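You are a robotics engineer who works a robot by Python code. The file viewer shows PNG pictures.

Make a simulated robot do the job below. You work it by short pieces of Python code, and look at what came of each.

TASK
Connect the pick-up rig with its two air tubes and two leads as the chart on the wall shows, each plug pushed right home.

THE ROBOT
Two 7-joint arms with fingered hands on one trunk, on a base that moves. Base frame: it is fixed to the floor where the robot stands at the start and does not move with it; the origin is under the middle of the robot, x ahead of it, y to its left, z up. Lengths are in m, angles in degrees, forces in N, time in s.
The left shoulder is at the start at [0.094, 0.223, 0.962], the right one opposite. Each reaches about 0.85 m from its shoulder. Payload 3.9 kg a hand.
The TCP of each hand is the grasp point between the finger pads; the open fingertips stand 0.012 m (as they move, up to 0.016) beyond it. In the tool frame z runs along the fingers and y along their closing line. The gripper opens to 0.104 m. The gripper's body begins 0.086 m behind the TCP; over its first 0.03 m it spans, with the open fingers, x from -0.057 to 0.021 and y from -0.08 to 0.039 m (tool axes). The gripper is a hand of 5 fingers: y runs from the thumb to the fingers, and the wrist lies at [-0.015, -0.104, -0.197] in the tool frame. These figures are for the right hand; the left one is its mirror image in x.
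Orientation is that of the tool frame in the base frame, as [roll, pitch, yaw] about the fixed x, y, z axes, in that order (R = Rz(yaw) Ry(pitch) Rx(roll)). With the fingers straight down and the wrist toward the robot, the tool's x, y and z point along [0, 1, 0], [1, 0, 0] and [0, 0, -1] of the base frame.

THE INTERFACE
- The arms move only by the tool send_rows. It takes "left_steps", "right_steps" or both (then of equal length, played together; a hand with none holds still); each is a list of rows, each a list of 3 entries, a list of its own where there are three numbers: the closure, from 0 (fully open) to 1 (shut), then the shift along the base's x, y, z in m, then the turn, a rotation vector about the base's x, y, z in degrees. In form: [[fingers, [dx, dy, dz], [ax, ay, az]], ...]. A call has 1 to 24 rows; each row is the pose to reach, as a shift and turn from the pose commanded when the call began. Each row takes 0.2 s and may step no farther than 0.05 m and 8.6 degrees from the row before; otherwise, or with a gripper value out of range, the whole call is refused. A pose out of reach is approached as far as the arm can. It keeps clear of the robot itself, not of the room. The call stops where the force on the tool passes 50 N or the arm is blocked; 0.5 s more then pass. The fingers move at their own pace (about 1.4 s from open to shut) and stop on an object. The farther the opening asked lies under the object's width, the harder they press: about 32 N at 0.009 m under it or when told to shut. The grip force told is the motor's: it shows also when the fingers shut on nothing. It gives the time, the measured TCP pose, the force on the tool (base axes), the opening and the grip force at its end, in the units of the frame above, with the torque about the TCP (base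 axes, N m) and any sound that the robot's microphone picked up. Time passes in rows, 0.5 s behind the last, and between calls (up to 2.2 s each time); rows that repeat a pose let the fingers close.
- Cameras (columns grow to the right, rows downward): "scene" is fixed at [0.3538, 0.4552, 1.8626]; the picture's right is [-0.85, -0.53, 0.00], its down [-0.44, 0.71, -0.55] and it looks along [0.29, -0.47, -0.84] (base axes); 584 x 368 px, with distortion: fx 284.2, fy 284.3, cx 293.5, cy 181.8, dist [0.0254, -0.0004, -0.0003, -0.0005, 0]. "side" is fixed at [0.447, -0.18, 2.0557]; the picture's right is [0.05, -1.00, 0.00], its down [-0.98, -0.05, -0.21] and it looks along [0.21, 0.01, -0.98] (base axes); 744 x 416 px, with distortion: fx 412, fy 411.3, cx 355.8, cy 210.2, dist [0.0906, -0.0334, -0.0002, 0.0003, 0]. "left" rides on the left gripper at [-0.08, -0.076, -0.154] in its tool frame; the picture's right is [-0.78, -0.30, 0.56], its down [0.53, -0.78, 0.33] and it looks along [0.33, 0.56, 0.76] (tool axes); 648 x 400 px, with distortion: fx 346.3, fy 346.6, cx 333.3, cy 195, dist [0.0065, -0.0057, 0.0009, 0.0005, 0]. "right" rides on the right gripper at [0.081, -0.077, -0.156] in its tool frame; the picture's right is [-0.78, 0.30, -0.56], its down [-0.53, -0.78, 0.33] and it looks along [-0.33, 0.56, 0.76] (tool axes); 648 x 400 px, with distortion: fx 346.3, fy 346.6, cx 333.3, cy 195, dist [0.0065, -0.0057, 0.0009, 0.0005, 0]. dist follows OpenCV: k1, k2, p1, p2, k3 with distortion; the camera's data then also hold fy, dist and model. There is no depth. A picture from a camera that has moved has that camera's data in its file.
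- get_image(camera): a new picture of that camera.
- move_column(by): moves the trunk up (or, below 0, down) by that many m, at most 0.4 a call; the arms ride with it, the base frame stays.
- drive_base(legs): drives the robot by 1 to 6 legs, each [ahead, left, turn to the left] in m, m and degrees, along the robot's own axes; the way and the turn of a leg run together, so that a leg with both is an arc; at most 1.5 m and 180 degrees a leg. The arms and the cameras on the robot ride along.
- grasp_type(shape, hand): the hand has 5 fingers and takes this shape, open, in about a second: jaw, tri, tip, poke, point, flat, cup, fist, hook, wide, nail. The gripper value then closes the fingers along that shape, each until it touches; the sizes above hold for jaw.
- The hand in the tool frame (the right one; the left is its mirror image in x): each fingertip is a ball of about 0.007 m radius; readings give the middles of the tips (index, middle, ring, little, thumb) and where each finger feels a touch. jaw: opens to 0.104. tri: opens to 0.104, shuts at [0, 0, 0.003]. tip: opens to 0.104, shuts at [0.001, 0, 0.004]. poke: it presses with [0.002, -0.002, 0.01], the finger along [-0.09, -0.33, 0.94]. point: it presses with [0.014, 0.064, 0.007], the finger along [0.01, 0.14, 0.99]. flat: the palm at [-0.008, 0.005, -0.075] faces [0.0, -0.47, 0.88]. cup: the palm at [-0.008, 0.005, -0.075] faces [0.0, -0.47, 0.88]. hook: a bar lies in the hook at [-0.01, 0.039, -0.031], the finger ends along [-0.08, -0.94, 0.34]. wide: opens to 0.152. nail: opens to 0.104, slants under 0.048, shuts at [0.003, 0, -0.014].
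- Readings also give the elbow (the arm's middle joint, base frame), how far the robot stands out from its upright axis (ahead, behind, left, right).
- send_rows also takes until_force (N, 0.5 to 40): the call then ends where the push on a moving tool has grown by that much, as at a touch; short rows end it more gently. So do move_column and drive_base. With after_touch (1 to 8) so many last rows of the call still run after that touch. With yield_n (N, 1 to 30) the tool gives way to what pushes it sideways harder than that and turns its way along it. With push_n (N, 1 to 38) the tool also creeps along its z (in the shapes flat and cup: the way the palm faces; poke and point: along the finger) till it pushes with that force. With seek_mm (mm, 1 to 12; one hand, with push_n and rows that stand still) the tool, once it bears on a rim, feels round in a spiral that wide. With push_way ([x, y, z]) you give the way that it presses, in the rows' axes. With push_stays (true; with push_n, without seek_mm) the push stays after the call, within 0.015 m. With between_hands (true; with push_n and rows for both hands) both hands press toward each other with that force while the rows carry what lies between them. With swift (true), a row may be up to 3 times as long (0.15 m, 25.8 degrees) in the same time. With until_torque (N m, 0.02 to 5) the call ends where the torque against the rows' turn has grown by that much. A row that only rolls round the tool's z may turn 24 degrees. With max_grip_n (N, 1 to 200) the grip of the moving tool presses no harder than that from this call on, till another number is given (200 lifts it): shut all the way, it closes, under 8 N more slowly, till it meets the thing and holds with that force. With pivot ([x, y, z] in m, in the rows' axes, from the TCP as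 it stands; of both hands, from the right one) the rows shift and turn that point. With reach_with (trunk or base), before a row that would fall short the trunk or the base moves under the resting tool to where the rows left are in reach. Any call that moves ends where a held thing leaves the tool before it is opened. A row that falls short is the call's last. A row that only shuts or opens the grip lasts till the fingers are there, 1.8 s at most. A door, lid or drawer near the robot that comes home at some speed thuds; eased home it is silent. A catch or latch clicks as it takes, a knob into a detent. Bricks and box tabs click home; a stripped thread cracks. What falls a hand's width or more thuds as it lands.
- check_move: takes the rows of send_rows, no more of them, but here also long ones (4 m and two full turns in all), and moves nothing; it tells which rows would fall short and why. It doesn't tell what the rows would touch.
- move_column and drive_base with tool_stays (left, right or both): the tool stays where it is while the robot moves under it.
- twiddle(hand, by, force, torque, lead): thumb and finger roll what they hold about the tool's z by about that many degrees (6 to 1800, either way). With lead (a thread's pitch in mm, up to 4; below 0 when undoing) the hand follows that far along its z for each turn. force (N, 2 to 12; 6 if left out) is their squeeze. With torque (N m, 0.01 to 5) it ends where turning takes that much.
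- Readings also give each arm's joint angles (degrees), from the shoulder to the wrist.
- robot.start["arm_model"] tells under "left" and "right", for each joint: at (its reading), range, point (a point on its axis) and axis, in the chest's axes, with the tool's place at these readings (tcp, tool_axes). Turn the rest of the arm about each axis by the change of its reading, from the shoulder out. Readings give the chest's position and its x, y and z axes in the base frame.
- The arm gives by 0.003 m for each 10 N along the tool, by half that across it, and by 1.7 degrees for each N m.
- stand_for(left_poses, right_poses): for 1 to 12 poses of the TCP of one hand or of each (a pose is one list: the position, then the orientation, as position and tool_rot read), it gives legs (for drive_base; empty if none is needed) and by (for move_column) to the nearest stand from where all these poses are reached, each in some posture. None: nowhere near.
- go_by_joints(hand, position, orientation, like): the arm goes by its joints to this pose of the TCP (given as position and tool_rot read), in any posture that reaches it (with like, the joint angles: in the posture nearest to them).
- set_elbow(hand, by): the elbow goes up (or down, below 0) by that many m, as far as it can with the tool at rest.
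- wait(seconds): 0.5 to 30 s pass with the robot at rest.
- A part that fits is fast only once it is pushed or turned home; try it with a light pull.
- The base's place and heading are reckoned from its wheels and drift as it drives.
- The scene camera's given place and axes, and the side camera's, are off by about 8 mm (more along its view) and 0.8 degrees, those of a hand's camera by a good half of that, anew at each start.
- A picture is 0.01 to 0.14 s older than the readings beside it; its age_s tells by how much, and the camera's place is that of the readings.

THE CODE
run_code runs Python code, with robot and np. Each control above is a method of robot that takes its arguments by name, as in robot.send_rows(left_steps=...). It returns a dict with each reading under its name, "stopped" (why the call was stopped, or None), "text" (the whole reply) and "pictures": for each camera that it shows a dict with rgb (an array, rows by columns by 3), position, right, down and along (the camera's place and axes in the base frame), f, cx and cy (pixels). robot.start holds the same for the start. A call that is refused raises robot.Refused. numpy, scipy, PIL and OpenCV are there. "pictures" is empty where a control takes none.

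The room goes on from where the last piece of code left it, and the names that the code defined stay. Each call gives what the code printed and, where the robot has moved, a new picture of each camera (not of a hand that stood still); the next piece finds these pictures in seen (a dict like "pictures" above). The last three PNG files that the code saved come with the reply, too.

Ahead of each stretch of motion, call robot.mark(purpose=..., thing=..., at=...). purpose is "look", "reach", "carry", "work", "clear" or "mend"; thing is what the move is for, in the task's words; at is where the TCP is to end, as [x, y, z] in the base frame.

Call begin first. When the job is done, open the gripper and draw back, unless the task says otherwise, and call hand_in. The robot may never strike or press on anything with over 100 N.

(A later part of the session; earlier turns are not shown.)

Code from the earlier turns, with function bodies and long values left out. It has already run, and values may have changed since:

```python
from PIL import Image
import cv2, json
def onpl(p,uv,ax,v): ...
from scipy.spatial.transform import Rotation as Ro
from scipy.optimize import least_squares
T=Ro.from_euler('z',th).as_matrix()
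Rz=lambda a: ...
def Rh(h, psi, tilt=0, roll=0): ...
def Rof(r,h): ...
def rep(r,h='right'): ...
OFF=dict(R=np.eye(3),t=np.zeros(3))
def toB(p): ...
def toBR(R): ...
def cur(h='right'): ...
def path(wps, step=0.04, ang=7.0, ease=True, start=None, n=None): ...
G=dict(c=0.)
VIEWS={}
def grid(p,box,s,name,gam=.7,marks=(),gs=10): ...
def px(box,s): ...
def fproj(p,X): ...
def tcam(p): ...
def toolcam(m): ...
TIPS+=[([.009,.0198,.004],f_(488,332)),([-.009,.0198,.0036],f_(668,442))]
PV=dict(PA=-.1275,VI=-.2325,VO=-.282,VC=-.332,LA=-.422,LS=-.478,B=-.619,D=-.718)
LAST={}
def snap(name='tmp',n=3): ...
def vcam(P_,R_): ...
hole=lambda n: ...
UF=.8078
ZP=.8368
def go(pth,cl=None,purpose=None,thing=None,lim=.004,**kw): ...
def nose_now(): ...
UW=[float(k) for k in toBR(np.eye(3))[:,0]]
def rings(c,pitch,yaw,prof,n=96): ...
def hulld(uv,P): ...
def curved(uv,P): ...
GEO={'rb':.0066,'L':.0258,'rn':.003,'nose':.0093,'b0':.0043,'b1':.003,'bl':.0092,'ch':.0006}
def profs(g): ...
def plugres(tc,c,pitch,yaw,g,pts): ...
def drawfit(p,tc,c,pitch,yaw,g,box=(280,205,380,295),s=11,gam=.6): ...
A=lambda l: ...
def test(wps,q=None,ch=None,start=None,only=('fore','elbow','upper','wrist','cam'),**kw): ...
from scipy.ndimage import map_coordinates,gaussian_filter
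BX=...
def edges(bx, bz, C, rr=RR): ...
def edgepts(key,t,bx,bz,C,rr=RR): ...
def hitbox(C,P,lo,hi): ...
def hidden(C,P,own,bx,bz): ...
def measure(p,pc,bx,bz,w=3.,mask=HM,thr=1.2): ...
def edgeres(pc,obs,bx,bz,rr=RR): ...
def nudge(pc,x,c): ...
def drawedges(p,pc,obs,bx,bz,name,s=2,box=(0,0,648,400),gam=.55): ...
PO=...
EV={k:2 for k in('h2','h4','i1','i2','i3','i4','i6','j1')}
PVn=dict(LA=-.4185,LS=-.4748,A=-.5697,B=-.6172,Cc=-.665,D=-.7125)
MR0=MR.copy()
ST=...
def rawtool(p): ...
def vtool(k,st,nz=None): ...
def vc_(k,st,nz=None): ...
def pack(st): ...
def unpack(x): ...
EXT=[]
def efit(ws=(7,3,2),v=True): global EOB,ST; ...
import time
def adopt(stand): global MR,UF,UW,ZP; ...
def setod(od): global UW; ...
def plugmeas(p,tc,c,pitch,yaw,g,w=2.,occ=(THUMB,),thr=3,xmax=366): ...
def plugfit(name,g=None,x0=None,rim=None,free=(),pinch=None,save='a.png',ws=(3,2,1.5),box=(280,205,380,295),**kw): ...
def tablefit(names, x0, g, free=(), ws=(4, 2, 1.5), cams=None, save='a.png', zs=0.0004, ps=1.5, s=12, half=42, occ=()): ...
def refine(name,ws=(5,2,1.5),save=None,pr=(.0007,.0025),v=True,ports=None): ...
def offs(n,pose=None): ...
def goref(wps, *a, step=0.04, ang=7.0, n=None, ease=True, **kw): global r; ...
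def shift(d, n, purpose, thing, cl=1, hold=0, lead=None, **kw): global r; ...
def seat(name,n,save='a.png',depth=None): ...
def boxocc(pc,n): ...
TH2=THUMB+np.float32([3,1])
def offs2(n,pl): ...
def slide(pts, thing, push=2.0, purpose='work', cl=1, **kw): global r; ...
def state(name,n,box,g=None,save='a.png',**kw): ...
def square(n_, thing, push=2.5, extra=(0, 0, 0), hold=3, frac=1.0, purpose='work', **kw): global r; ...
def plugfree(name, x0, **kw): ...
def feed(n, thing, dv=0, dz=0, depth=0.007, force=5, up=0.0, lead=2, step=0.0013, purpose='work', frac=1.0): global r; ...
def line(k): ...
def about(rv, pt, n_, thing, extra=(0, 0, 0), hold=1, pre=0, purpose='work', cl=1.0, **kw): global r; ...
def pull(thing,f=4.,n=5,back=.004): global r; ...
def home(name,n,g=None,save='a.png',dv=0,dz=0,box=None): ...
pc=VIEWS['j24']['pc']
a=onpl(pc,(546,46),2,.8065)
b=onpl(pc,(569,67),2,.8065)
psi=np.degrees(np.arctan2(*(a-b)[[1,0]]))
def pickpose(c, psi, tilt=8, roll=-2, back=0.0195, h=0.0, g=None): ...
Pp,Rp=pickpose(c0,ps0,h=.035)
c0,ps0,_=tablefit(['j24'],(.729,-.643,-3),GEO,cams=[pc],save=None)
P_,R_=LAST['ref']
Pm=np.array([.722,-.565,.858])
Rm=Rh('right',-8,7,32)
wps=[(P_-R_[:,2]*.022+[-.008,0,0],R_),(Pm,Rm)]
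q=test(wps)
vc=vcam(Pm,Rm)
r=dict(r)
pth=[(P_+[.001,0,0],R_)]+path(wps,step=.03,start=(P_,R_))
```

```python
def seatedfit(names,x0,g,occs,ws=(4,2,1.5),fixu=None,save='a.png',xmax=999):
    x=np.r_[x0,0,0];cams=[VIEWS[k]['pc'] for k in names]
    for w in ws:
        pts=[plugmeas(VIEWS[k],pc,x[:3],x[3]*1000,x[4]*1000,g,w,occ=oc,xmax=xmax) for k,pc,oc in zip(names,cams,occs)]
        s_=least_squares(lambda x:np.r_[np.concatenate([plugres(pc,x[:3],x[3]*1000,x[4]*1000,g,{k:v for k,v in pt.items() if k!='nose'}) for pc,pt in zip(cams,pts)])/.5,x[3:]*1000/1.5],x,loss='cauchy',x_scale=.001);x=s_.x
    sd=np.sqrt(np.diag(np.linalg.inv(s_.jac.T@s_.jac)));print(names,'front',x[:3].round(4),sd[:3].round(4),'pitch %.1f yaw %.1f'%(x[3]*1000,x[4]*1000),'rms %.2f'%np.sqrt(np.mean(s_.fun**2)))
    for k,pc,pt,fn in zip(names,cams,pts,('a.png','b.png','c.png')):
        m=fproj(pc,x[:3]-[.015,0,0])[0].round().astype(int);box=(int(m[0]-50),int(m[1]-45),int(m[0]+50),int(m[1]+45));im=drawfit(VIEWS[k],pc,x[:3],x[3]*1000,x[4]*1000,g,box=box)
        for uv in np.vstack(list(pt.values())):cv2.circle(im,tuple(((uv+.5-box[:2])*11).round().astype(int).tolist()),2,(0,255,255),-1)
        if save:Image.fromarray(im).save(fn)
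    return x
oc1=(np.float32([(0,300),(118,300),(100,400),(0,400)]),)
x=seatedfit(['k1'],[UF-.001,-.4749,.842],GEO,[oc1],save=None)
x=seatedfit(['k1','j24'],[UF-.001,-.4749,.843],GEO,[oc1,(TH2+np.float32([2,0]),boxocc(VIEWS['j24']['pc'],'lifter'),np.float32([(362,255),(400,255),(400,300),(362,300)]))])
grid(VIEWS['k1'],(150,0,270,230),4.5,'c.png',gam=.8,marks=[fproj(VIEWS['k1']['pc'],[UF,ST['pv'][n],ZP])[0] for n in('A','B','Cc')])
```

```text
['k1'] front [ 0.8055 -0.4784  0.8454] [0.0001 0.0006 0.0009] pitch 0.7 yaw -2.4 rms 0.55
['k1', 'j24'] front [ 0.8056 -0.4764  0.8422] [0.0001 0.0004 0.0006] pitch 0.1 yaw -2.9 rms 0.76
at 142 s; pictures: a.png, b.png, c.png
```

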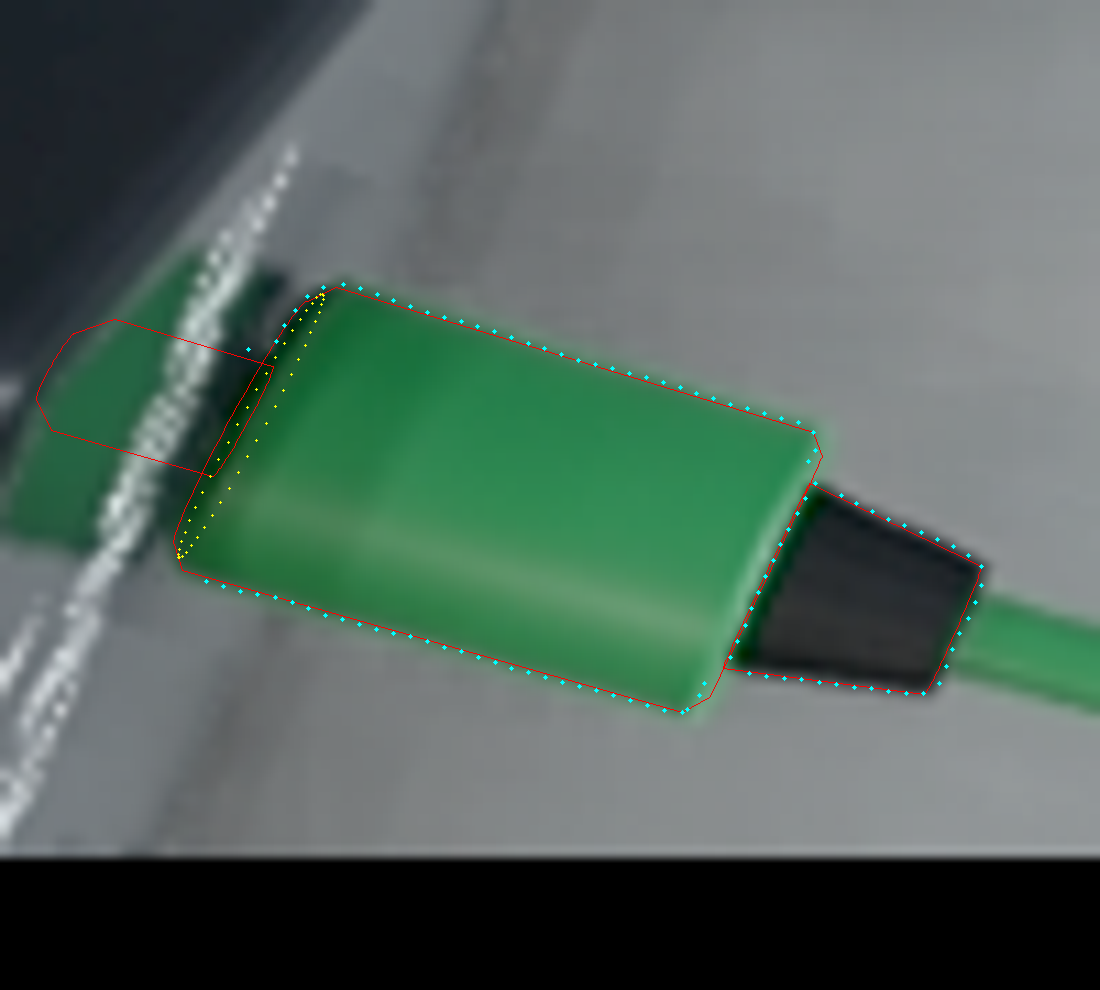

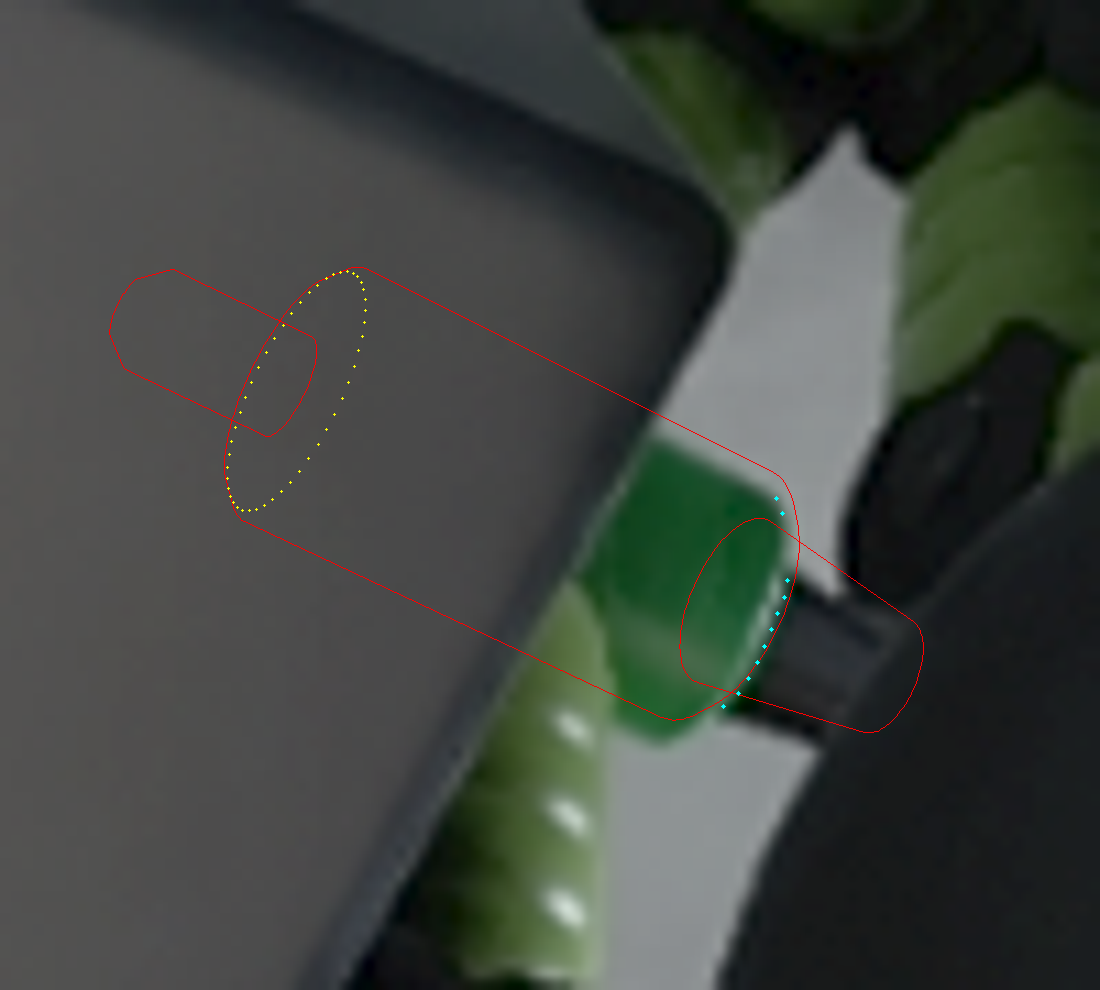

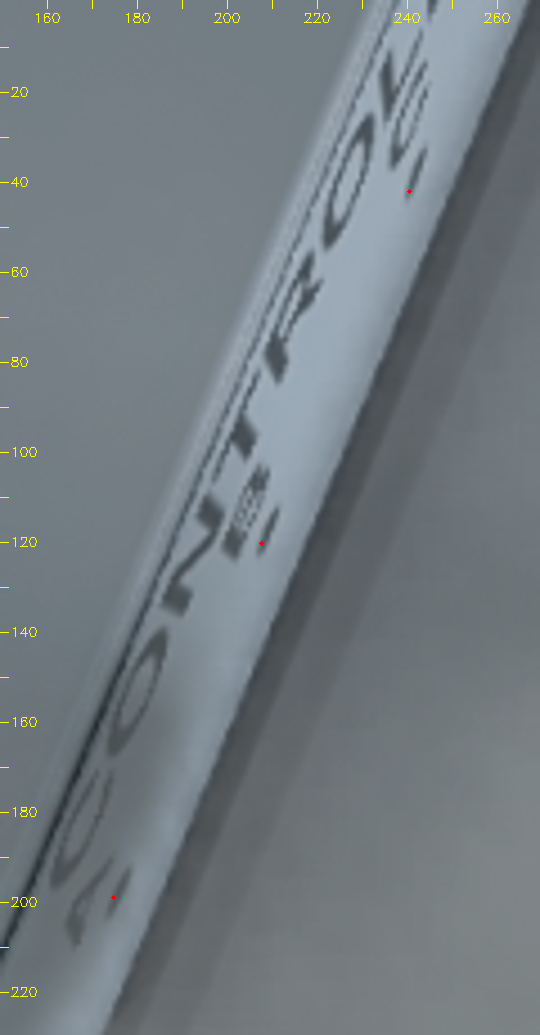

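```python
def blob(p,uv,rad=7,dark=True):
    im=p['rgb'].astype(float).mean(2);x0,y0=np.round(uv).astype(int);Y,X=np.mgrid[y0-rad:y0+rad+1,x0-rad:x0+rad+1];w=im[Y,X];return w,X,Y
fk_=px((150,0,270,230),4.5)
PO['k1']={'A':fk_(118.5,892),'B':fk_(268.5,530),'Cc':fk_(417,173)}
grid(VIEWS['k1'],(160,180,195,215),25,'a.png',gam=.8,marks=[PO['k1']['A']],gs=5);grid(VIEWS['k1'],(192,100,227,135),25,'b.png',gam=.8,marks=[PO['k1']['B']],gs=5);grid(VIEWS['k1'],(225,20,260,55),25,'c.png',gam=.8,marks=[PO['k1']['Cc']],gs=5)
rob=lambda e:np.sign(e)*np.sqrt(np.log1p(e*e))
def efit(ws=(2.5,1.5),v=True):
    global ST,EOB,DEL
    for w in ws:
        EOB={k:measure(VIEWS[k],vc_(k,ST),ST['bx'],ST['bz'],w=w,thr=3) for k in EV}
        EOB={k:[(kk,o[np.linspace(0,len(o)-1,min(len(o),10)).round().astype(int)]) for kk,o in ob] for k,ob in EOB.items()}
        m0={}
        for k in EV:
            p=VIEWS[k];tp,Rt=rawtool(p);m0[k]=np.r_[T.T@(np.array(p['r']['right_position'])-tp),T.T@Ro.from_matrix(Rof(p['r'],'right')@Rt.T).as_rotvec()]/2 if 'r' in p else np.zeros(6)
        def res(x):
            st=unpack(x[:-1]);o=[[(x[-1]-.0004)/.001],st['m']/np.r_[[.0015]*3,[.005]*3],(np.ravel([st['bx'][b][1:] for b in BX])-np.ravel([BX[b][1:] for b in BX]))/.002,[(st['bz'][0]-.8)/.002,(st['rr']-.002)/.001]]
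            o+=[(st['od'][s]-[0,-.0022,0])/([1e-5,1e-5,.01] if s==2 else .02) for s in st['od']];o.append([(st['pv'][n]-PVn[n])/.005 for n in st['pv']])
            for k in EV:
                pc=vc_(k,st);o.append((st['nz'][k]-m0[k])/np.r_[[.0005]*3,[.002]*3])
                o+=[rob(e/.35)/np.sqrt(max(1,len(e)/3)) for e in edgeres(pc,EOB[k],st['bx'],st['bz'],st['rr'])]
                for n,uv in PO.get(k,{}).items():o.append((fproj(pc,[st['bx']['lifter'][0]-x[-1],st['pv'][n],st['zp']])[0]-uv)/(.25 if k!='h4' else .4))
            o.append(((fproj(toolcam(MR0+st['m']),np.array([t[0] for t in TIPS]))-[t[1] for t in TIPS])/1.5).ravel());o.append([f(st) for f in EXT])
            return np.concatenate(o)
        sol=least_squares(res,np.r_[pack(ST),DEL],x_scale=.001,max_nfev=8);ST=unpack(sol.x[:-1]);DEL=sol.x[-1]
    sa=np.sqrt(np.diag(np.linalg.inv(sol.jac.T@sol.jac)));sd=unpack(sa[:-1])
    if v:
        print('m',ST['m'].round(4),sd['m'].round(4),'delta %.4f (%.4f)'%(DEL,sa[-1]));print('bx',{b:np.round(ST['bx'][b],4).tolist() for b in BX},'bz',ST['bz'].round(4),sd['bz'].round(4),'rr',ST['rr'].round(4),'zp',ST['zp'].round(4),sd['zp'].round(4));print({n:round(float(x),4) for n,x in ST['pv'].items()},ST['od'])
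        for k in EV:
            pc=vc_(k,ST);print(k,(ST['nz'][k]-m0[k]).round(4),[(kk[0][0]+'%d%d%d'%kk[1:],round(float(np.median(e)),1)) for (kk,o),e in zip(EOB[k],edgeres(pc,EOB[k],ST['bx'],ST['bz'],ST['rr'])) if len(e)>4],{n:(fproj(pc,[ST['bx']['lifter'][0]-DEL,ST['pv'][n],ST['zp']])[0]-uv).round(1).tolist() for n,uv in PO.get(k,{}).items()})
DEL=.0004;ST0=ST;EV={k:2 for k in('h4','i1','i3','i6','j1','j2','j6','j9','j13','j24','k1')}
for k in EV:
    if k not in ST['nz']:refine(k,v=False)
t0=time.time();efit();print(time.time()-t0)
```

```text
m [ 0.0002 -0.0004 -0.0002 -0.0002  0.0001  0.0018] [0.0004 0.0004 0.0006 0.0009 0.0016 0.002 ] delta 0.0004 (0.0001)
bx {'pump': [0.8074, 0.8963, -0.172, -0.083], 'valve': [0.8074, 0.8655, -0.3574, -0.207], 'lifter': [0.8074, 0.8763, -0.5017, -0.392], 'ctrl': [0.8074, 0.9065, -0.7392, -0.5417]} bz [0.7996 0.8843] [0.0006 0.0005] rr 0.0027 zp 0.8394 0.0006
{'LA': -0.4192, 'LS': -0.4748, 'A': -0.5694, 'B': -0.6171, 'Cc': -0.6646, 'D': -0.7119} {2: array([-0.    , -0.0022,  0.0035])}
h4 [-0.0005 -0.0002  0.0004 -0.0007 -0.0001 -0.0009] [('l000', 0.0), ('l100', 0.2), ('l111', -0.1), ('l201', -0.2), ('l210', -0.1), ('c001', -0.0), ('c010', -0.6), ('c100', -0.1), ('c200', 0.1), ('c211', 0.2)] {'LS': [-0.3, -0.1], 'LA': [-0.0, 0.0], 'A': [-0.2, -0.2], 'B': [0.3, -0.1], 'Cc': [0.2, -0.1], 'D': [0.0, 0.0]}
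i1 [-0.0003 -0.0004 -0.0005  0.0004  0.0008  0.0007] [('l001', -0.0), ('l111', -0.0), ('c010', 0.3), ('c101', 0.2), ('c201', 0.2)] {}
i3 [-0.0002  0.0001 -0.0002  0.0013 -0.0017 -0.0007] [('l001', 0.2), ('l110', 0.5), ('l210', 0.0), ('l211', -0.1), ('c010', 0.0), ('c101', 0.1), ('c201', 0.4)] {}
i6 [-0.      0.0006 -0.0005  0.0007  0.002  -0.001 ] [('l001', 0.1), ('c010', -0.1), ('c101', 0.0), ('c201', 0.4)] {}
j1 [-0.0001 -0.0007 -0.0002 -0.0003  0.0009  0.0014] [('v100', 0.0), ('l000', 0.1), ('l100', -0.1), ('l201', 0.2), ('l210', -0.0), ('c011', -0.0), ('c100', 0.0), ('c201', -0.0)] {'LS': [0.1, -0.0], 'A': [-0.1, -0.1], 'LA': [0.1, 0.1]}
j2 [ 0.      0.0002  0.0003 -0.      0.0004 -0.0023] [('l000', -0.1), ('l101', 0.1), ('l111', 0.1), ('l200', -0.1), ('l210', -0.1), ('c010', -0.4), ('c101', -0.1), ('c201', 0.1)] {}
j6 [-0.0002  0.0004 -0.0002 -0.0002 -0.0002  0.0006] [('l000', 0.0), ('l111', -0.1), ('l200', -0.0), ('l210', -0.0), ('c010', -0.3), ('c101', -0.1), ('c201', -0.0)] {}
j9 [ 0.0005 -0.0003  0.0007 -0.0001 -0.0013  0.0002] [('l000', -0.1), ('l110', 0.3), ('l200', 0.1), ('l211', -0.1), ('c010', 0.2), ('c101', -0.0), ('c201', -0.1)] {}
j13 [-0.0006  0.0006  0.0005 -0.0005 -0.0014  0.0001] [('l000', -0.1), ('l110', 0.2), ('l200', 0.1), ('l211', -0.1), ('c010', -0.5), ('c101', -0.1), ('c201', -0.1)] {}
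j24 [ 0.0002 -0.0004  0.      0.0002 -0.      0.0002] [('l000', 0.0), ('l111', 0.0), ('l200', 0.1), ('l210', -0.8), ('c010', -0.1), ('c101', -0.0), ('c201', -0.2), ('c211', 0.0)] {}
k1 [ 0.0011  0.0001 -0.0003 -0.0008  0.0005 -0.    ] [('l000', 0.1), ('l210', 0.2), ('c011', -0.0), ('c100', 0.0), ('c201', 0.2)] {'A': [0.1, 0.1], 'B': [0.0, 0.1], 'Cc': [-0.1, 0.0]}
48.87519907951355
at 142 s; pictures: a.png, b.png, c.png
```

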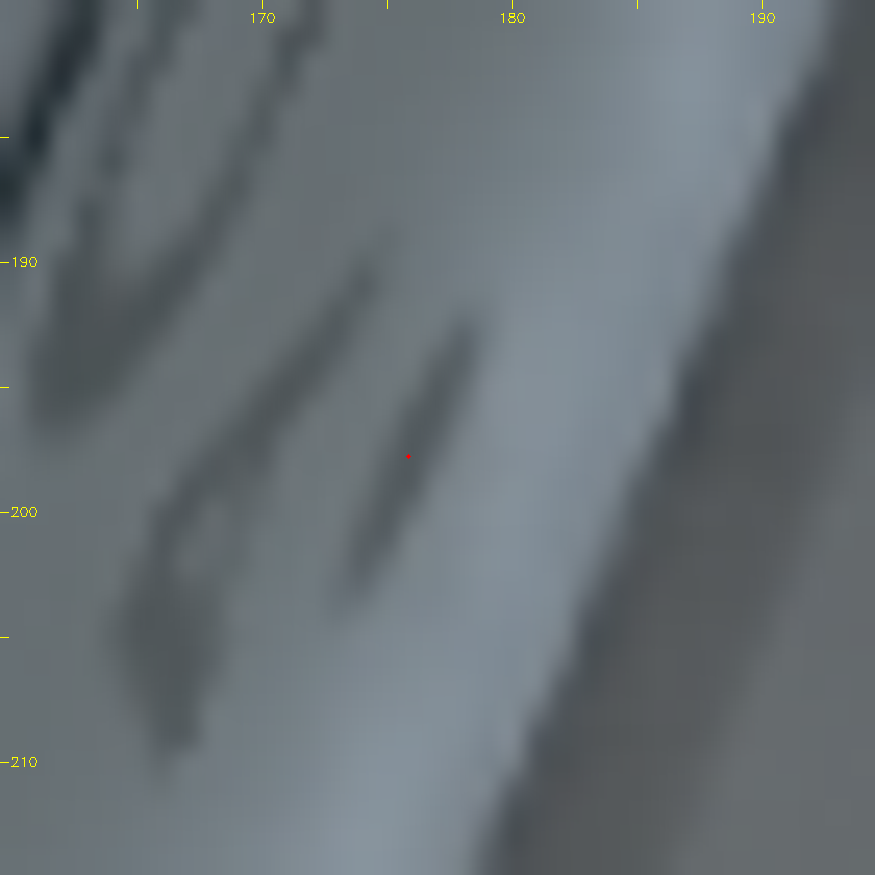

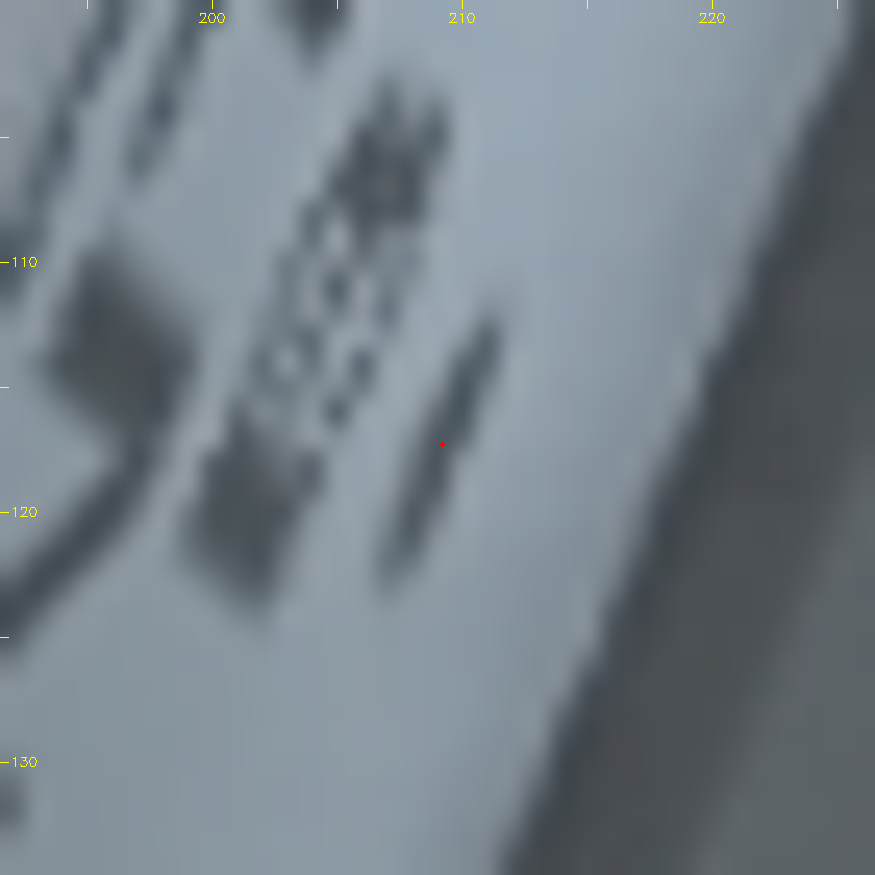

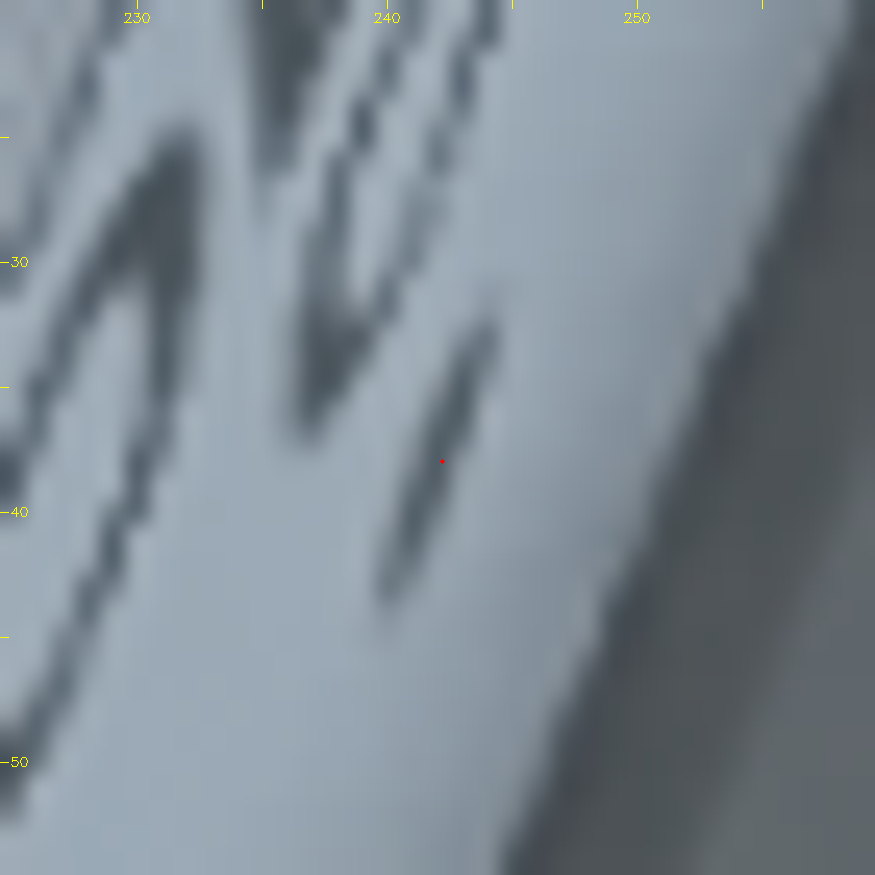

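```python
adopt(2);PV.update(LA=-.4192,LS=-.4748,B=-.6171,D=-.7119)
def setref(k):
    VIEWS[k]['pc']=vc_(k,ST);VIEWS[k]['ref']=vtool(k,ST);LAST['ref']=VIEWS[k]['ref']
for k in('k1','j24'):setref(k)
x=seatedfit(['k1'],[.8056,-.4764,.8422],GEO,[oc1],save=None)
pc=VIEWS['k1']['pc'];d=x[:3]-pc['position'];print('at the decal v:',(pc['position']+d*(-.4748-pc['position'][1])/d[1]).round(4))
for k,x0 in(('j3',[.0195,-.0014,-.0123,-3.4,.8]),('j4',[.0186,-.0032,-.0123,-3.3,-6.4]),('j7',[.0194,-.0043,-.0157,10.8,-9.5]),('j10',[.0214,-.0029,-.0144,7.8,-3.7]),('j11',[.0189,-.003,-.0131,4.1,-4.9]),('j12',[.0176,-.0025,-.0132,3.5,-4.5]),('j14',[.018,-.0023,-.0128,6.4,-4.2]),('j15',[.0158,-.0017,-.0115,6,-5.3]),('j17',[.0147,-.0026,-.0125,4,-7]),('j19',[.0157,-.0026,-.0101,-3,-5])):
    refine(k,v=False,pr=(.0005,.002));a_,_=plugfit(k,x0=x0,occ=(TH2,boxocc(VIEWS[k]['pc'],'lifter')),xmax=364,save=None,ws=(1.5,1.5));offs2('LS',a_)
    tt=VIEWS[k]['r']['right_touch'];P_,R_=LAST['ref'];print('      touch mid',((P_+R_@(np.array(tt[0])+tt[4])/2-hole('LS'))*1000).round(1))
setref('k1')
```

```text
['k1'] front [ 0.8064 -0.4774  0.8436] [0.0001 0.0005 0.0009] pitch 0.4 yaw -2.7 rms 0.56
at the decal v: [ 0.807  -0.4748  0.8394]
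j3 c [ 0.0193 -0.0018 -0.0117] pitch -3.9(1.5) yaw 0.5 {} at pinch [ 0.0032 -0.002  -0.0128] felt [ 0.0032 -0.0019 -0.013 ] tip [ 0.028  -0.0017 -0.0111] rms 0.66
   nose-hole mm [-1.6  0.3 -0.7] pinch [-26.7   0.1  -0.9] plug up 0.6 left 0.5
      touch mid [-26.6   0.8  -2.3]
j4 c [ 0.0183 -0.0033 -0.0115] pitch -3.5(1.8) yaw -6.0 {} at pinch [ 0.0037 -0.0017 -0.0124] felt [ 0.0037 -0.0017 -0.0131] tip [ 0.0271 -0.0042 -0.011 ] rms 0.50
   nose-hole mm [-0.3  3.2 -0.2] pinch [-24.2   1.   -2.3] plug up 5.1 left 5.3
      touch mid [-23.6   1.6  -3. ]
j7 c [ 0.0191 -0.0042 -0.0149] pitch 10.6(0.9) yaw -9.0 {} at pinch [ 0.0044 -0.0019 -0.0121] felt [ 0.0044 -0.0018 -0.0123] tip [ 0.0276 -0.0056 -0.0165] rms 0.40
   nose-hole mm [ 1.2 -0.3  3.7] pinch [-22.9   2.3  -2.2] plug up 13.7 left -6.2
      touch mid [-22.2   2.9  -3.4]
j10 c [ 0.0212 -0.0028 -0.0139] pitch 7.5(1.3) yaw -3.3 {} at pinch [ 0.005  -0.0019 -0.0118] felt [ 0.005  -0.0018 -0.0124] tip [ 0.0299 -0.0033 -0.0151] rms 0.31
   nose-hole mm [-2.3  0.1 -0.6] pinch [-29.3   0.3  -0.6] plug up -0.0 left -0.3
      touch mid [-28.    0.9  -2. ]
j11 c [ 0.0189 -0.0027 -0.0132] pitch 4.3(1.1) yaw -3.9 {} at pinch [ 0.0038 -0.0017 -0.012 ] felt [ 0.0038 -0.0017 -0.012 ] tip [ 0.0277 -0.0033 -0.0138] rms 0.27
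   nose-hole mm [ 0.7 -0.4 -2.3] pinch [-24.   -1.4  -1.5] plug up -1.7 left 2.1
      touch mid [-24.7  -0.6  -3. ]
j12 c [ 0.0174 -0.0025 -0.013 ] pitch 3.8(1.7) yaw -4.2 {} at pinch [ 0.0033 -0.0015 -0.012 ] felt [ 0.0033 -0.0014 -0.0124] tip [ 0.0262 -0.0032 -0.0136] rms 0.64
   nose-hole mm [ 0.8 -0.4 -1.4] pinch [-22.4  -1.4  -0.7] plug up -1.8 left 2.3
      touch mid [-22.3  -0.8  -2. ]
j14 c [ 0.0177 -0.0021 -0.0122] pitch 6.1(1.0) yaw -3.8 {} at pinch [ 0.0036 -0.0012 -0.0107] felt [ 0.0036 -0.0011 -0.0122] tip [ 0.0264 -0.0027 -0.0131] rms 0.53
   nose-hole mm [ 2.2 -1.   3.4] pinch [-21.2  -0.4   2.1] plug up 3.1 left -1.6
      touch mid [-21.3  -0.8   1.8]
j15 c [ 0.0154 -0.0016 -0.0108] pitch 5.9(1.4) yaw -5.1 {} at pinch [ 0.0031 -0.0005 -0.0095] felt [ 0.0031 -0.0005 -0.012 ] tip [ 0.0241 -0.0024 -0.0117] rms 0.73
   nose-hole mm [ 4.2 -0.5  2.2] pinch [-17.   -0.2   0.4] plug up 4.8 left -0.8
      touch mid [-17.   -0.6   0.8]
j17 c [ 0.0146 -0.0025 -0.0125] pitch 4.9(3.0) yaw -6.8 {} at pinch [ 0.0011 -0.0009 -0.0114] felt [ 0.0011 -0.0009 -0.0116] tip [ 0.0233 -0.0036 -0.0133] rms 0.50
   nose-hole mm [ 5.2 -1.4  4.6] pinch [-15.1  -1.4   3. ] plug up 4.4 left 0.0
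      touch mid [-17.9  -0.6   1.6]
j19 c [ 0.0155 -0.0028 -0.0106] pitch -0.2(2.2) yaw -5.6 {} at pinch [ 0.0015 -0.0014 -0.0107] felt [ 0.0015 -0.0013 -0.0116] tip [ 0.0242 -0.0037 -0.0106] rms 0.33
   nose-hole mm [ 5.3 -2.3  6. ] pinch [-15.9  -0.8   4.9] plug up 3.0 left -4.1
      touch mid [-19.   -0.1   3.2]
at 142 s; pictures: none, as the robot has not moved
```

```python
SC=1.02
def true_(a):
    cc=toolcam(MR)['position'];return dict(c=cc+SC*(a['c']-cc),pitch=a['pitch'],yaw=a['yaw'],nose=a['nose']*SC)
pc=VIEWS['k1']['pc'];a=onpl(pc,(340,140),2,.8062);b=onpl(pc,(373,153),2,.8062);psi=np.degrees(np.arctan2(*(a-b)[[1,0]]));print(a,psi)
c0,ps0,_=tablefit(['k1'],(a[0],a[1],psi),GEO,cams=[pc],occ=(np.float32([(376,140),(400,140),(400,175),(370,175)]),))
Pp,Rp=pickpose(c0,ps0,h=.018,back=.02);P_,R_=LAST['ref']
wps=[(np.array([.708,-.625,.845]),Rh('right',ps0,8,8)),(Pp,Rp)];q=test(wps);test([pickpose(c0,ps0,back=.02)],q=q,start=wps[-1])
```

```text
[ 0.7274 -0.6415  0.8062] 2.8624052261119184
['k1'] front [ 0.7285 -0.6425  0.8065] pitch -0.2 psi -1.8 {} rms 1.00
   rows 6 q [  45.   60.  -91.  115. -136.  105.    3.] el [ 0.65 -0.8   1.14] (0.011, 'wrist', 'sheet') (0.011, 'wrist', 'sheet') miss 0.000
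   rows 2 q [  44.   58.  -92.  112. -137.  103.    3.] el [ 0.64 -0.8   1.13] (0.012, 'wrist', 'sheet') (0.008, 'hand', 'table') miss 0.000
at 142 s; pictures: a.png
```

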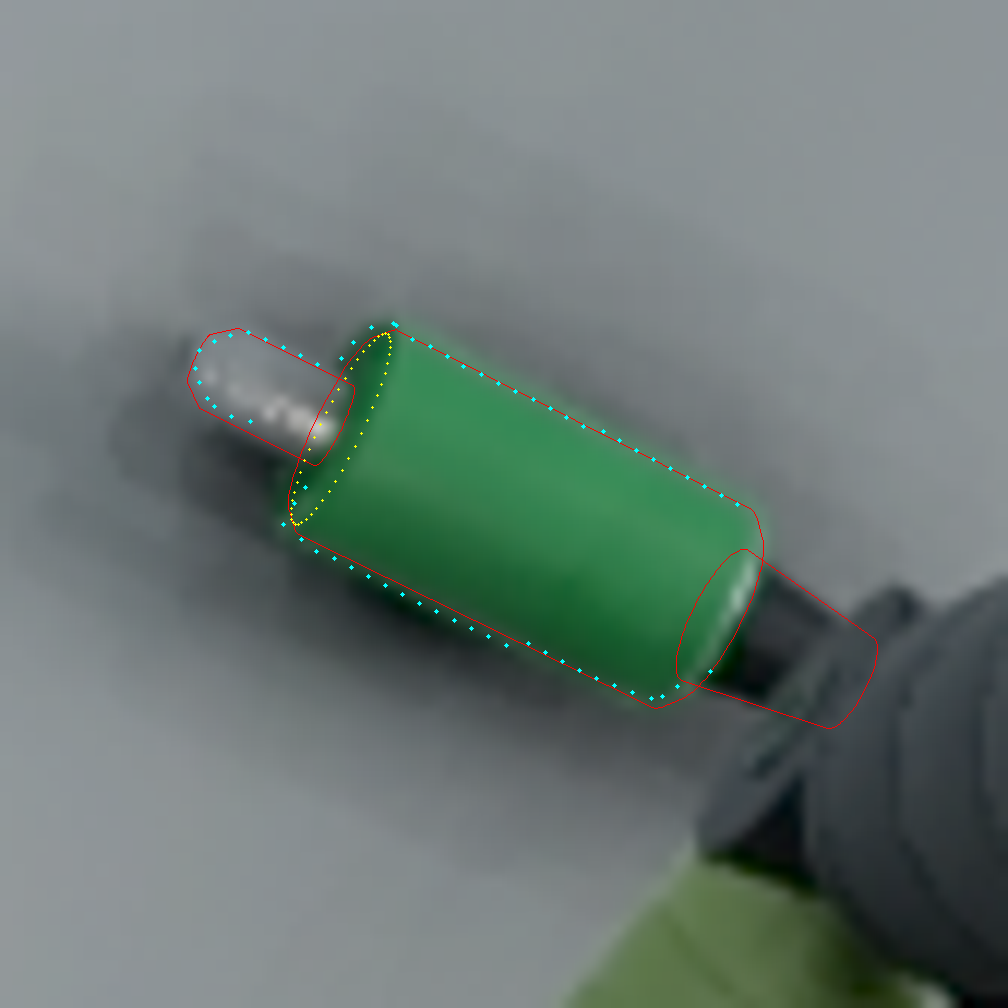

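```python
goref(wps,.75,'reach','green lead plug')
snap('k2',12);pc=tcam(VIEWS['k2']);ims=grid(VIEWS['k2'],(0,0,648,400),2,'b.png',gam=.6,marks=[fproj(pc,hole(n))[0] for n in('B','D')],gs=20)
refine('k2',pr=(.0005,.002));c0,ps0,_=tablefit(['k2'],(c0[0],c0[1],ps0),GEO,cams=[VIEWS['k2']['pc']],half=46,s=11);print(r['right_fingertips'])
```

```text
t 143.5 stopped None | pos [0.7442, -0.5933, 0.8085] T [ 0.7043 -0.6401  0.8085] rot [178.1, -8.0, 1.8] F [0.3, 0.0, -0.4] w 0.0249 0.0 q [46.4, 59.5, -92.9, 114.8, -135.7, 104.1, 4.6] el [0.6964, -0.7505, 1.139] chest [0.3137, -0.3952, 1.2646]
    right joints allow a turn about the tool's z of : [190.0, -40.0]
   now [ 0.7052 -0.6427  0.8085] aim [ 0.7069 -0.6431  0.8107] elbow [ 0.65 -0.8   1.14] (0.011, 'wrist', 'sheet')
k2 TCP [ 0.705  -0.6429  0.8071] read [ 0.7052 -0.6427  0.8085] pic [ 0.7055 -0.6433  0.8088] sd [0.0002 0.0005 0.0011] rot [ 0.01  0.03 -0.01] [('c100', 45, -0.1), ('c200', 13, -0.0)]
['k2'] front [ 0.7292 -0.6427  0.8065] pitch -1.2 psi -1.3 {} rms 0.97
[[0.0018, 0.0197, -0.0132], [-0.0082, -0.0046, -0.0473], [-0.0256, -0.0067, -0.0559], [-0.0361, -0.0084, -0.0624], [0.0031, -0.0213, -0.0145]]
at 143 s; pictures: scene, right, side, b.png, a.png
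```

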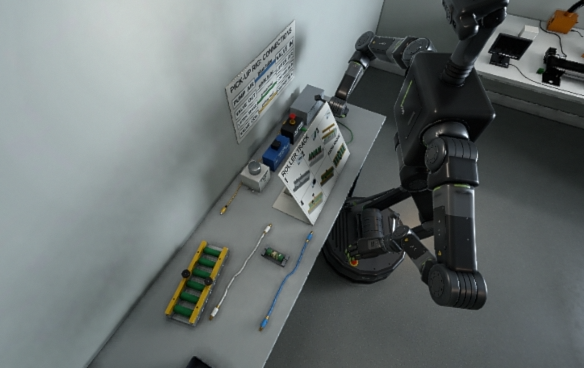

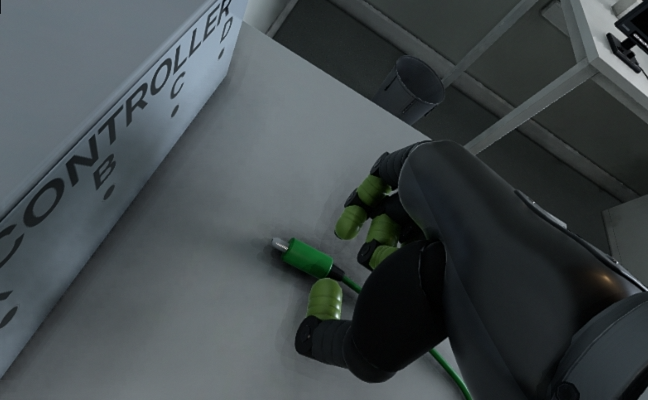

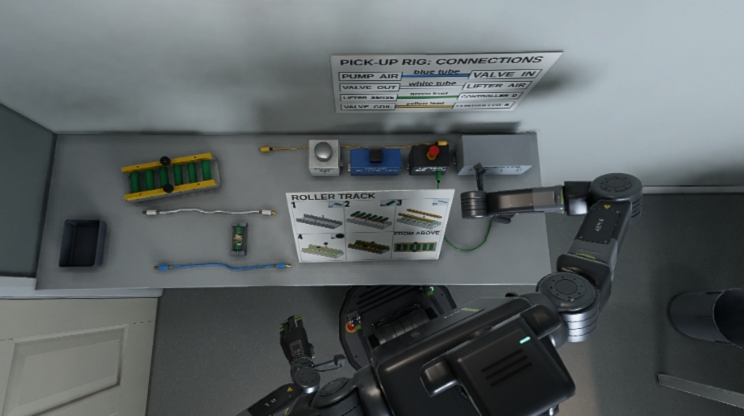

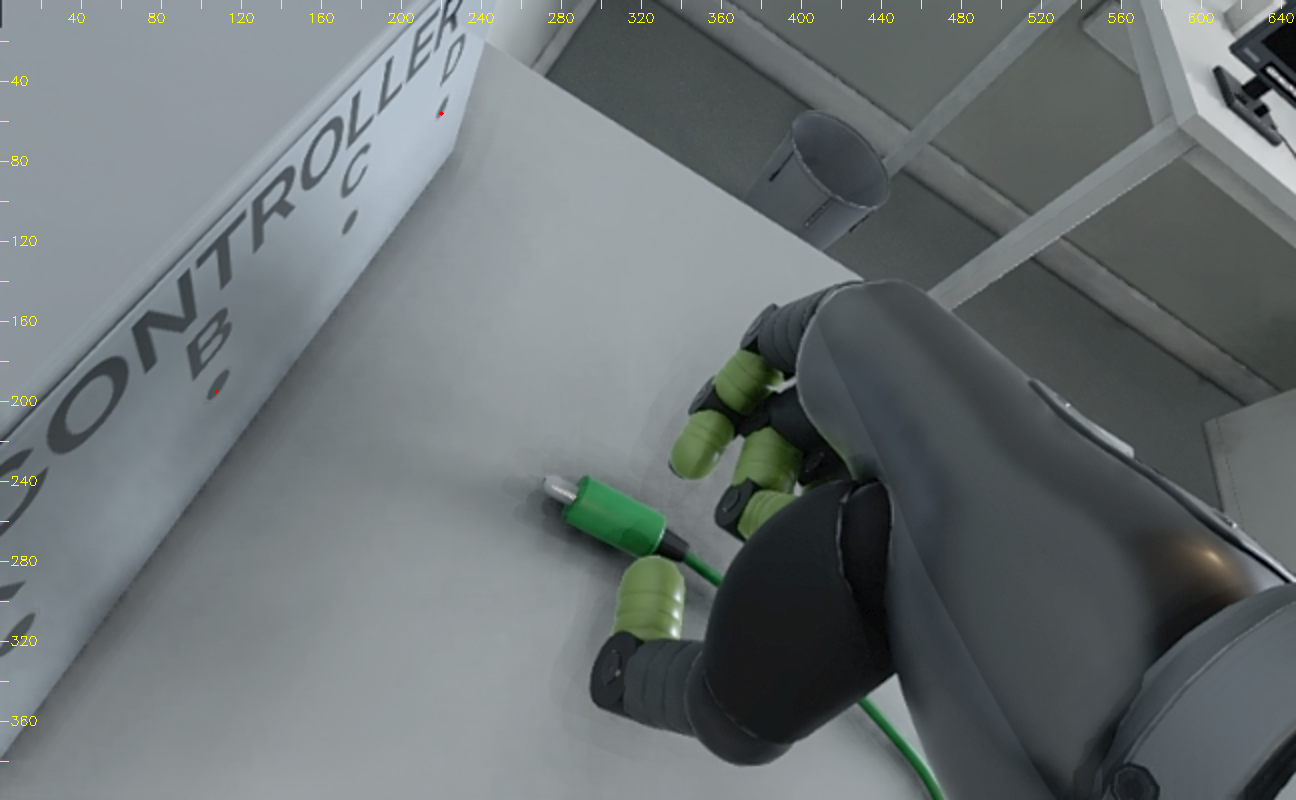

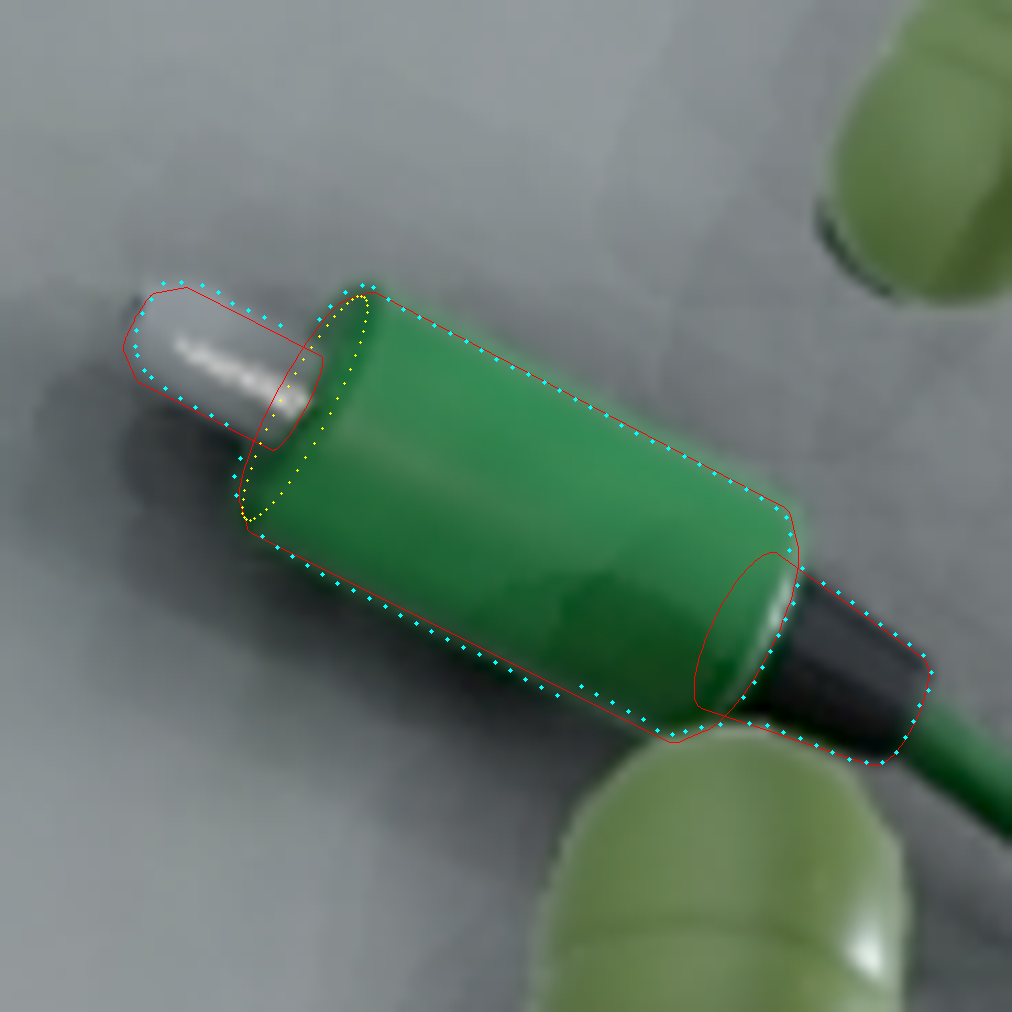

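```python
PV.update(A=-.5694,Cc=-.6646)
def portspot(p,pc,n,rad=.0048,sign=-1,search=5):
    # centre of the port's mark, by matching a projected disc (dark) or ring (light)
    im=p['rgb'].astype(float).mean(2);t=np.linspace(0,2*np.pi,36,endpoint=False);h=hole(n)-[DEL,0,0];c=fproj(pc,h)[0];ring=lambda r_:fproj(pc,h+np.c_[0*t,np.cos(t),np.sin(t)]*r_)-c
    I=np.vstack([ring(rad*k) for k in((.2,.45) if sign<0 else (.78,))]);O_=np.vstack([ring(rad*k) for k in((.85,) if sign<0 else (.4,1.1))])
    sc=lambda uv:sign*(map_coordinates(im,(I+uv).T[::-1],order=1).mean()-map_coordinates(im,(O_+uv).T[::-1],order=1).mean())
    g=[c+[a,b] for a in np.arange(-search,search+.1,.5) for b in np.arange(-search,search+.1,.5)];s=np.array([sc(u) for u in g]);u=g[s.argmax()]
    g=np.array([u+[a,b] for a in np.arange(-1.5,1.51,.125) for b in np.arange(-1.5,1.51,.125)]);s=np.array([sc(k) for k in g]);w=np.clip(s-.9*s.max(),0,None);return w@g/w.sum()
p=VIEWS['k2'];PO['k2']={n:portspot(p,p['pc'],n) for n in('B','Cc','D')};print(PO['k2'])
UF0=UF
_hole=hole
def refp(name,ports,**kw):
    global UF
    UF-=DEL
    try: out=refine(name,ports=ports,pr=(.0005,.002),**kw)
    finally: UF+=DEL
    print('   ports',{n:(fproj(VIEWS[name]['pc'],hole(n)-[DEL,0,0])[0]-uv).round(1).tolist() for n,uv in ports.items()});return out
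refp('k2',PO['k2']);c0,ps0,_=tablefit(['k2'],(c0[0],c0[1],ps0),GEO,cams=[VIEWS['k2']['pc']],save=None)
Pg,Rg=pickpose(c0,ps0,back=.0195);P_,R_=LAST['ref'];print('shift',(Pg-P_).round(4))
```

```text
{'B': array([108.7909, 191.548 ]), 'Cc': array([174.5934, 110.4598]), 'D': array([220.7107,  53.4213])}
k2 TCP [ 0.7048 -0.6421  0.8082] read [ 0.7052 -0.6427  0.8085] pic [ 0.7055 -0.6433  0.8088] sd [0.0001 0.0003 0.0004] rot [ 0.02  0.14 -0.02] [('c100', 46, -0.1), ('c200', 13, -0.0)]
   ports {'B': [-0.1, -0.1], 'Cc': [-0.1, -0.1], 'D': [-0.1, 0.1]}
['k2'] front [ 0.7286 -0.6424  0.8066] pitch -0.4 psi -1.7 {} rms 1.00
shift [ 0.0027 -0.001  -0.0156]
at 143 s; pictures: none, as the robot has not moved
```

```python
def touchdown(Pg,Rg,thing,cl=.75,over=.003):
    P_,R_=LAST['ref'];dz=P_[2]-Pg[2];wp=[(Pg+[0,0,min(.009,dz*.6)],Rg),(Pg+[0,0,.004],Rg),(Pg+[0,0,.001],Rg),(Pg-[0,0,.001],Rg),(Pg-[0,0,over],Rg)]
    global r
    r=dict(r);r['right_position']=toB(P_).tolist();r['right_tool_rot']=Ro.from_matrix(toBR(R_)).as_euler('xyz',degrees=True).tolist()
    go(wp,[cl]*len(wp),'reach',thing,until_force=2.5)
def pinch(thing,grip=9):
    global r
    robot.mark(purpose='reach',thing=thing,at=[float(k) for k in r['right_position']])
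    r=robot.send_rows(right_steps=[[1.,[0,0,0],[0,0,0]]],push_n=2.5,push_way=[0,0,-1],max_grip_n=grip);G['c']=1;rep(r)
touchdown(Pg,Rg,'green lead plug');pinch('green lead plug')
snap('k3',6);print(r['right_fingertips']);grid(VIEWS['k3'],(280,205,380,295),11,'a.png',gam=.5)
```

```text
t 145.3 stopped stopped in row 5 (right hand): the force on the tool changed by as much as was asked; the commanded pose now lies on the row's line, as far along as the tool got | pos [0.7479, -0.5944, 0.7927] T [ 0.7079 -0.6415  0.7927] rot [178.1, -8.0, 1.7] F [0.2, 0.0, 1.6] w 0.0249 0.1 q [45.6, 58.3, -93.4, 111.7, -136.6, 102.0, 4.0] el [0.6972, -0.7483, 1.1341] chest [0.3137, -0.395, 1.2646]
    right_touch : [None, None, None, None, [-0.0023, -0.023, -0.0079]]
    right joints allow a turn about the tool's z of : [190.0, -40.0]
    stopped in row 5 (right hand) : the force on the tool changed by as much as was asked; the commanded pose now lies on the row's line, as far along as the tool got
   now [ 0.7088 -0.644   0.7927] aim [ 0.7075 -0.643   0.7897] elbow [ 0.65 -0.8   1.13] (0.015, 'wrist', 'sheet')
t 147.2 stopped None | pos [0.7486, -0.5944, 0.7927] T [ 0.7086 -0.6415  0.7927] rot [178.1, -8.1, 1.7] F [0.5, 0.6, 3.5] w 0.0077 9.0 q [45.5, 58.3, -93.4, 111.6, -136.7, 101.9, 4.1] el [0.6972, -0.7483, 1.1341] chest [0.3137, -0.3949, 1.2646]
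    right_touch : [[0.0035, 0.0062, -0.0138], None, None, None, [0.002, -0.0092, -0.0154]]
    right joints allow a turn about the tool's z of : [190.0, -40.0]
[[0.0033, 0.0101, -0.0132], [-0.0098, -0.0034, -0.057], [-0.025, -0.0061, -0.0627], [-0.037, -0.0071, -0.0676], [0.0029, -0.0127, -0.0162]]
at 147 s; pictures: scene, right, side, a.png
```

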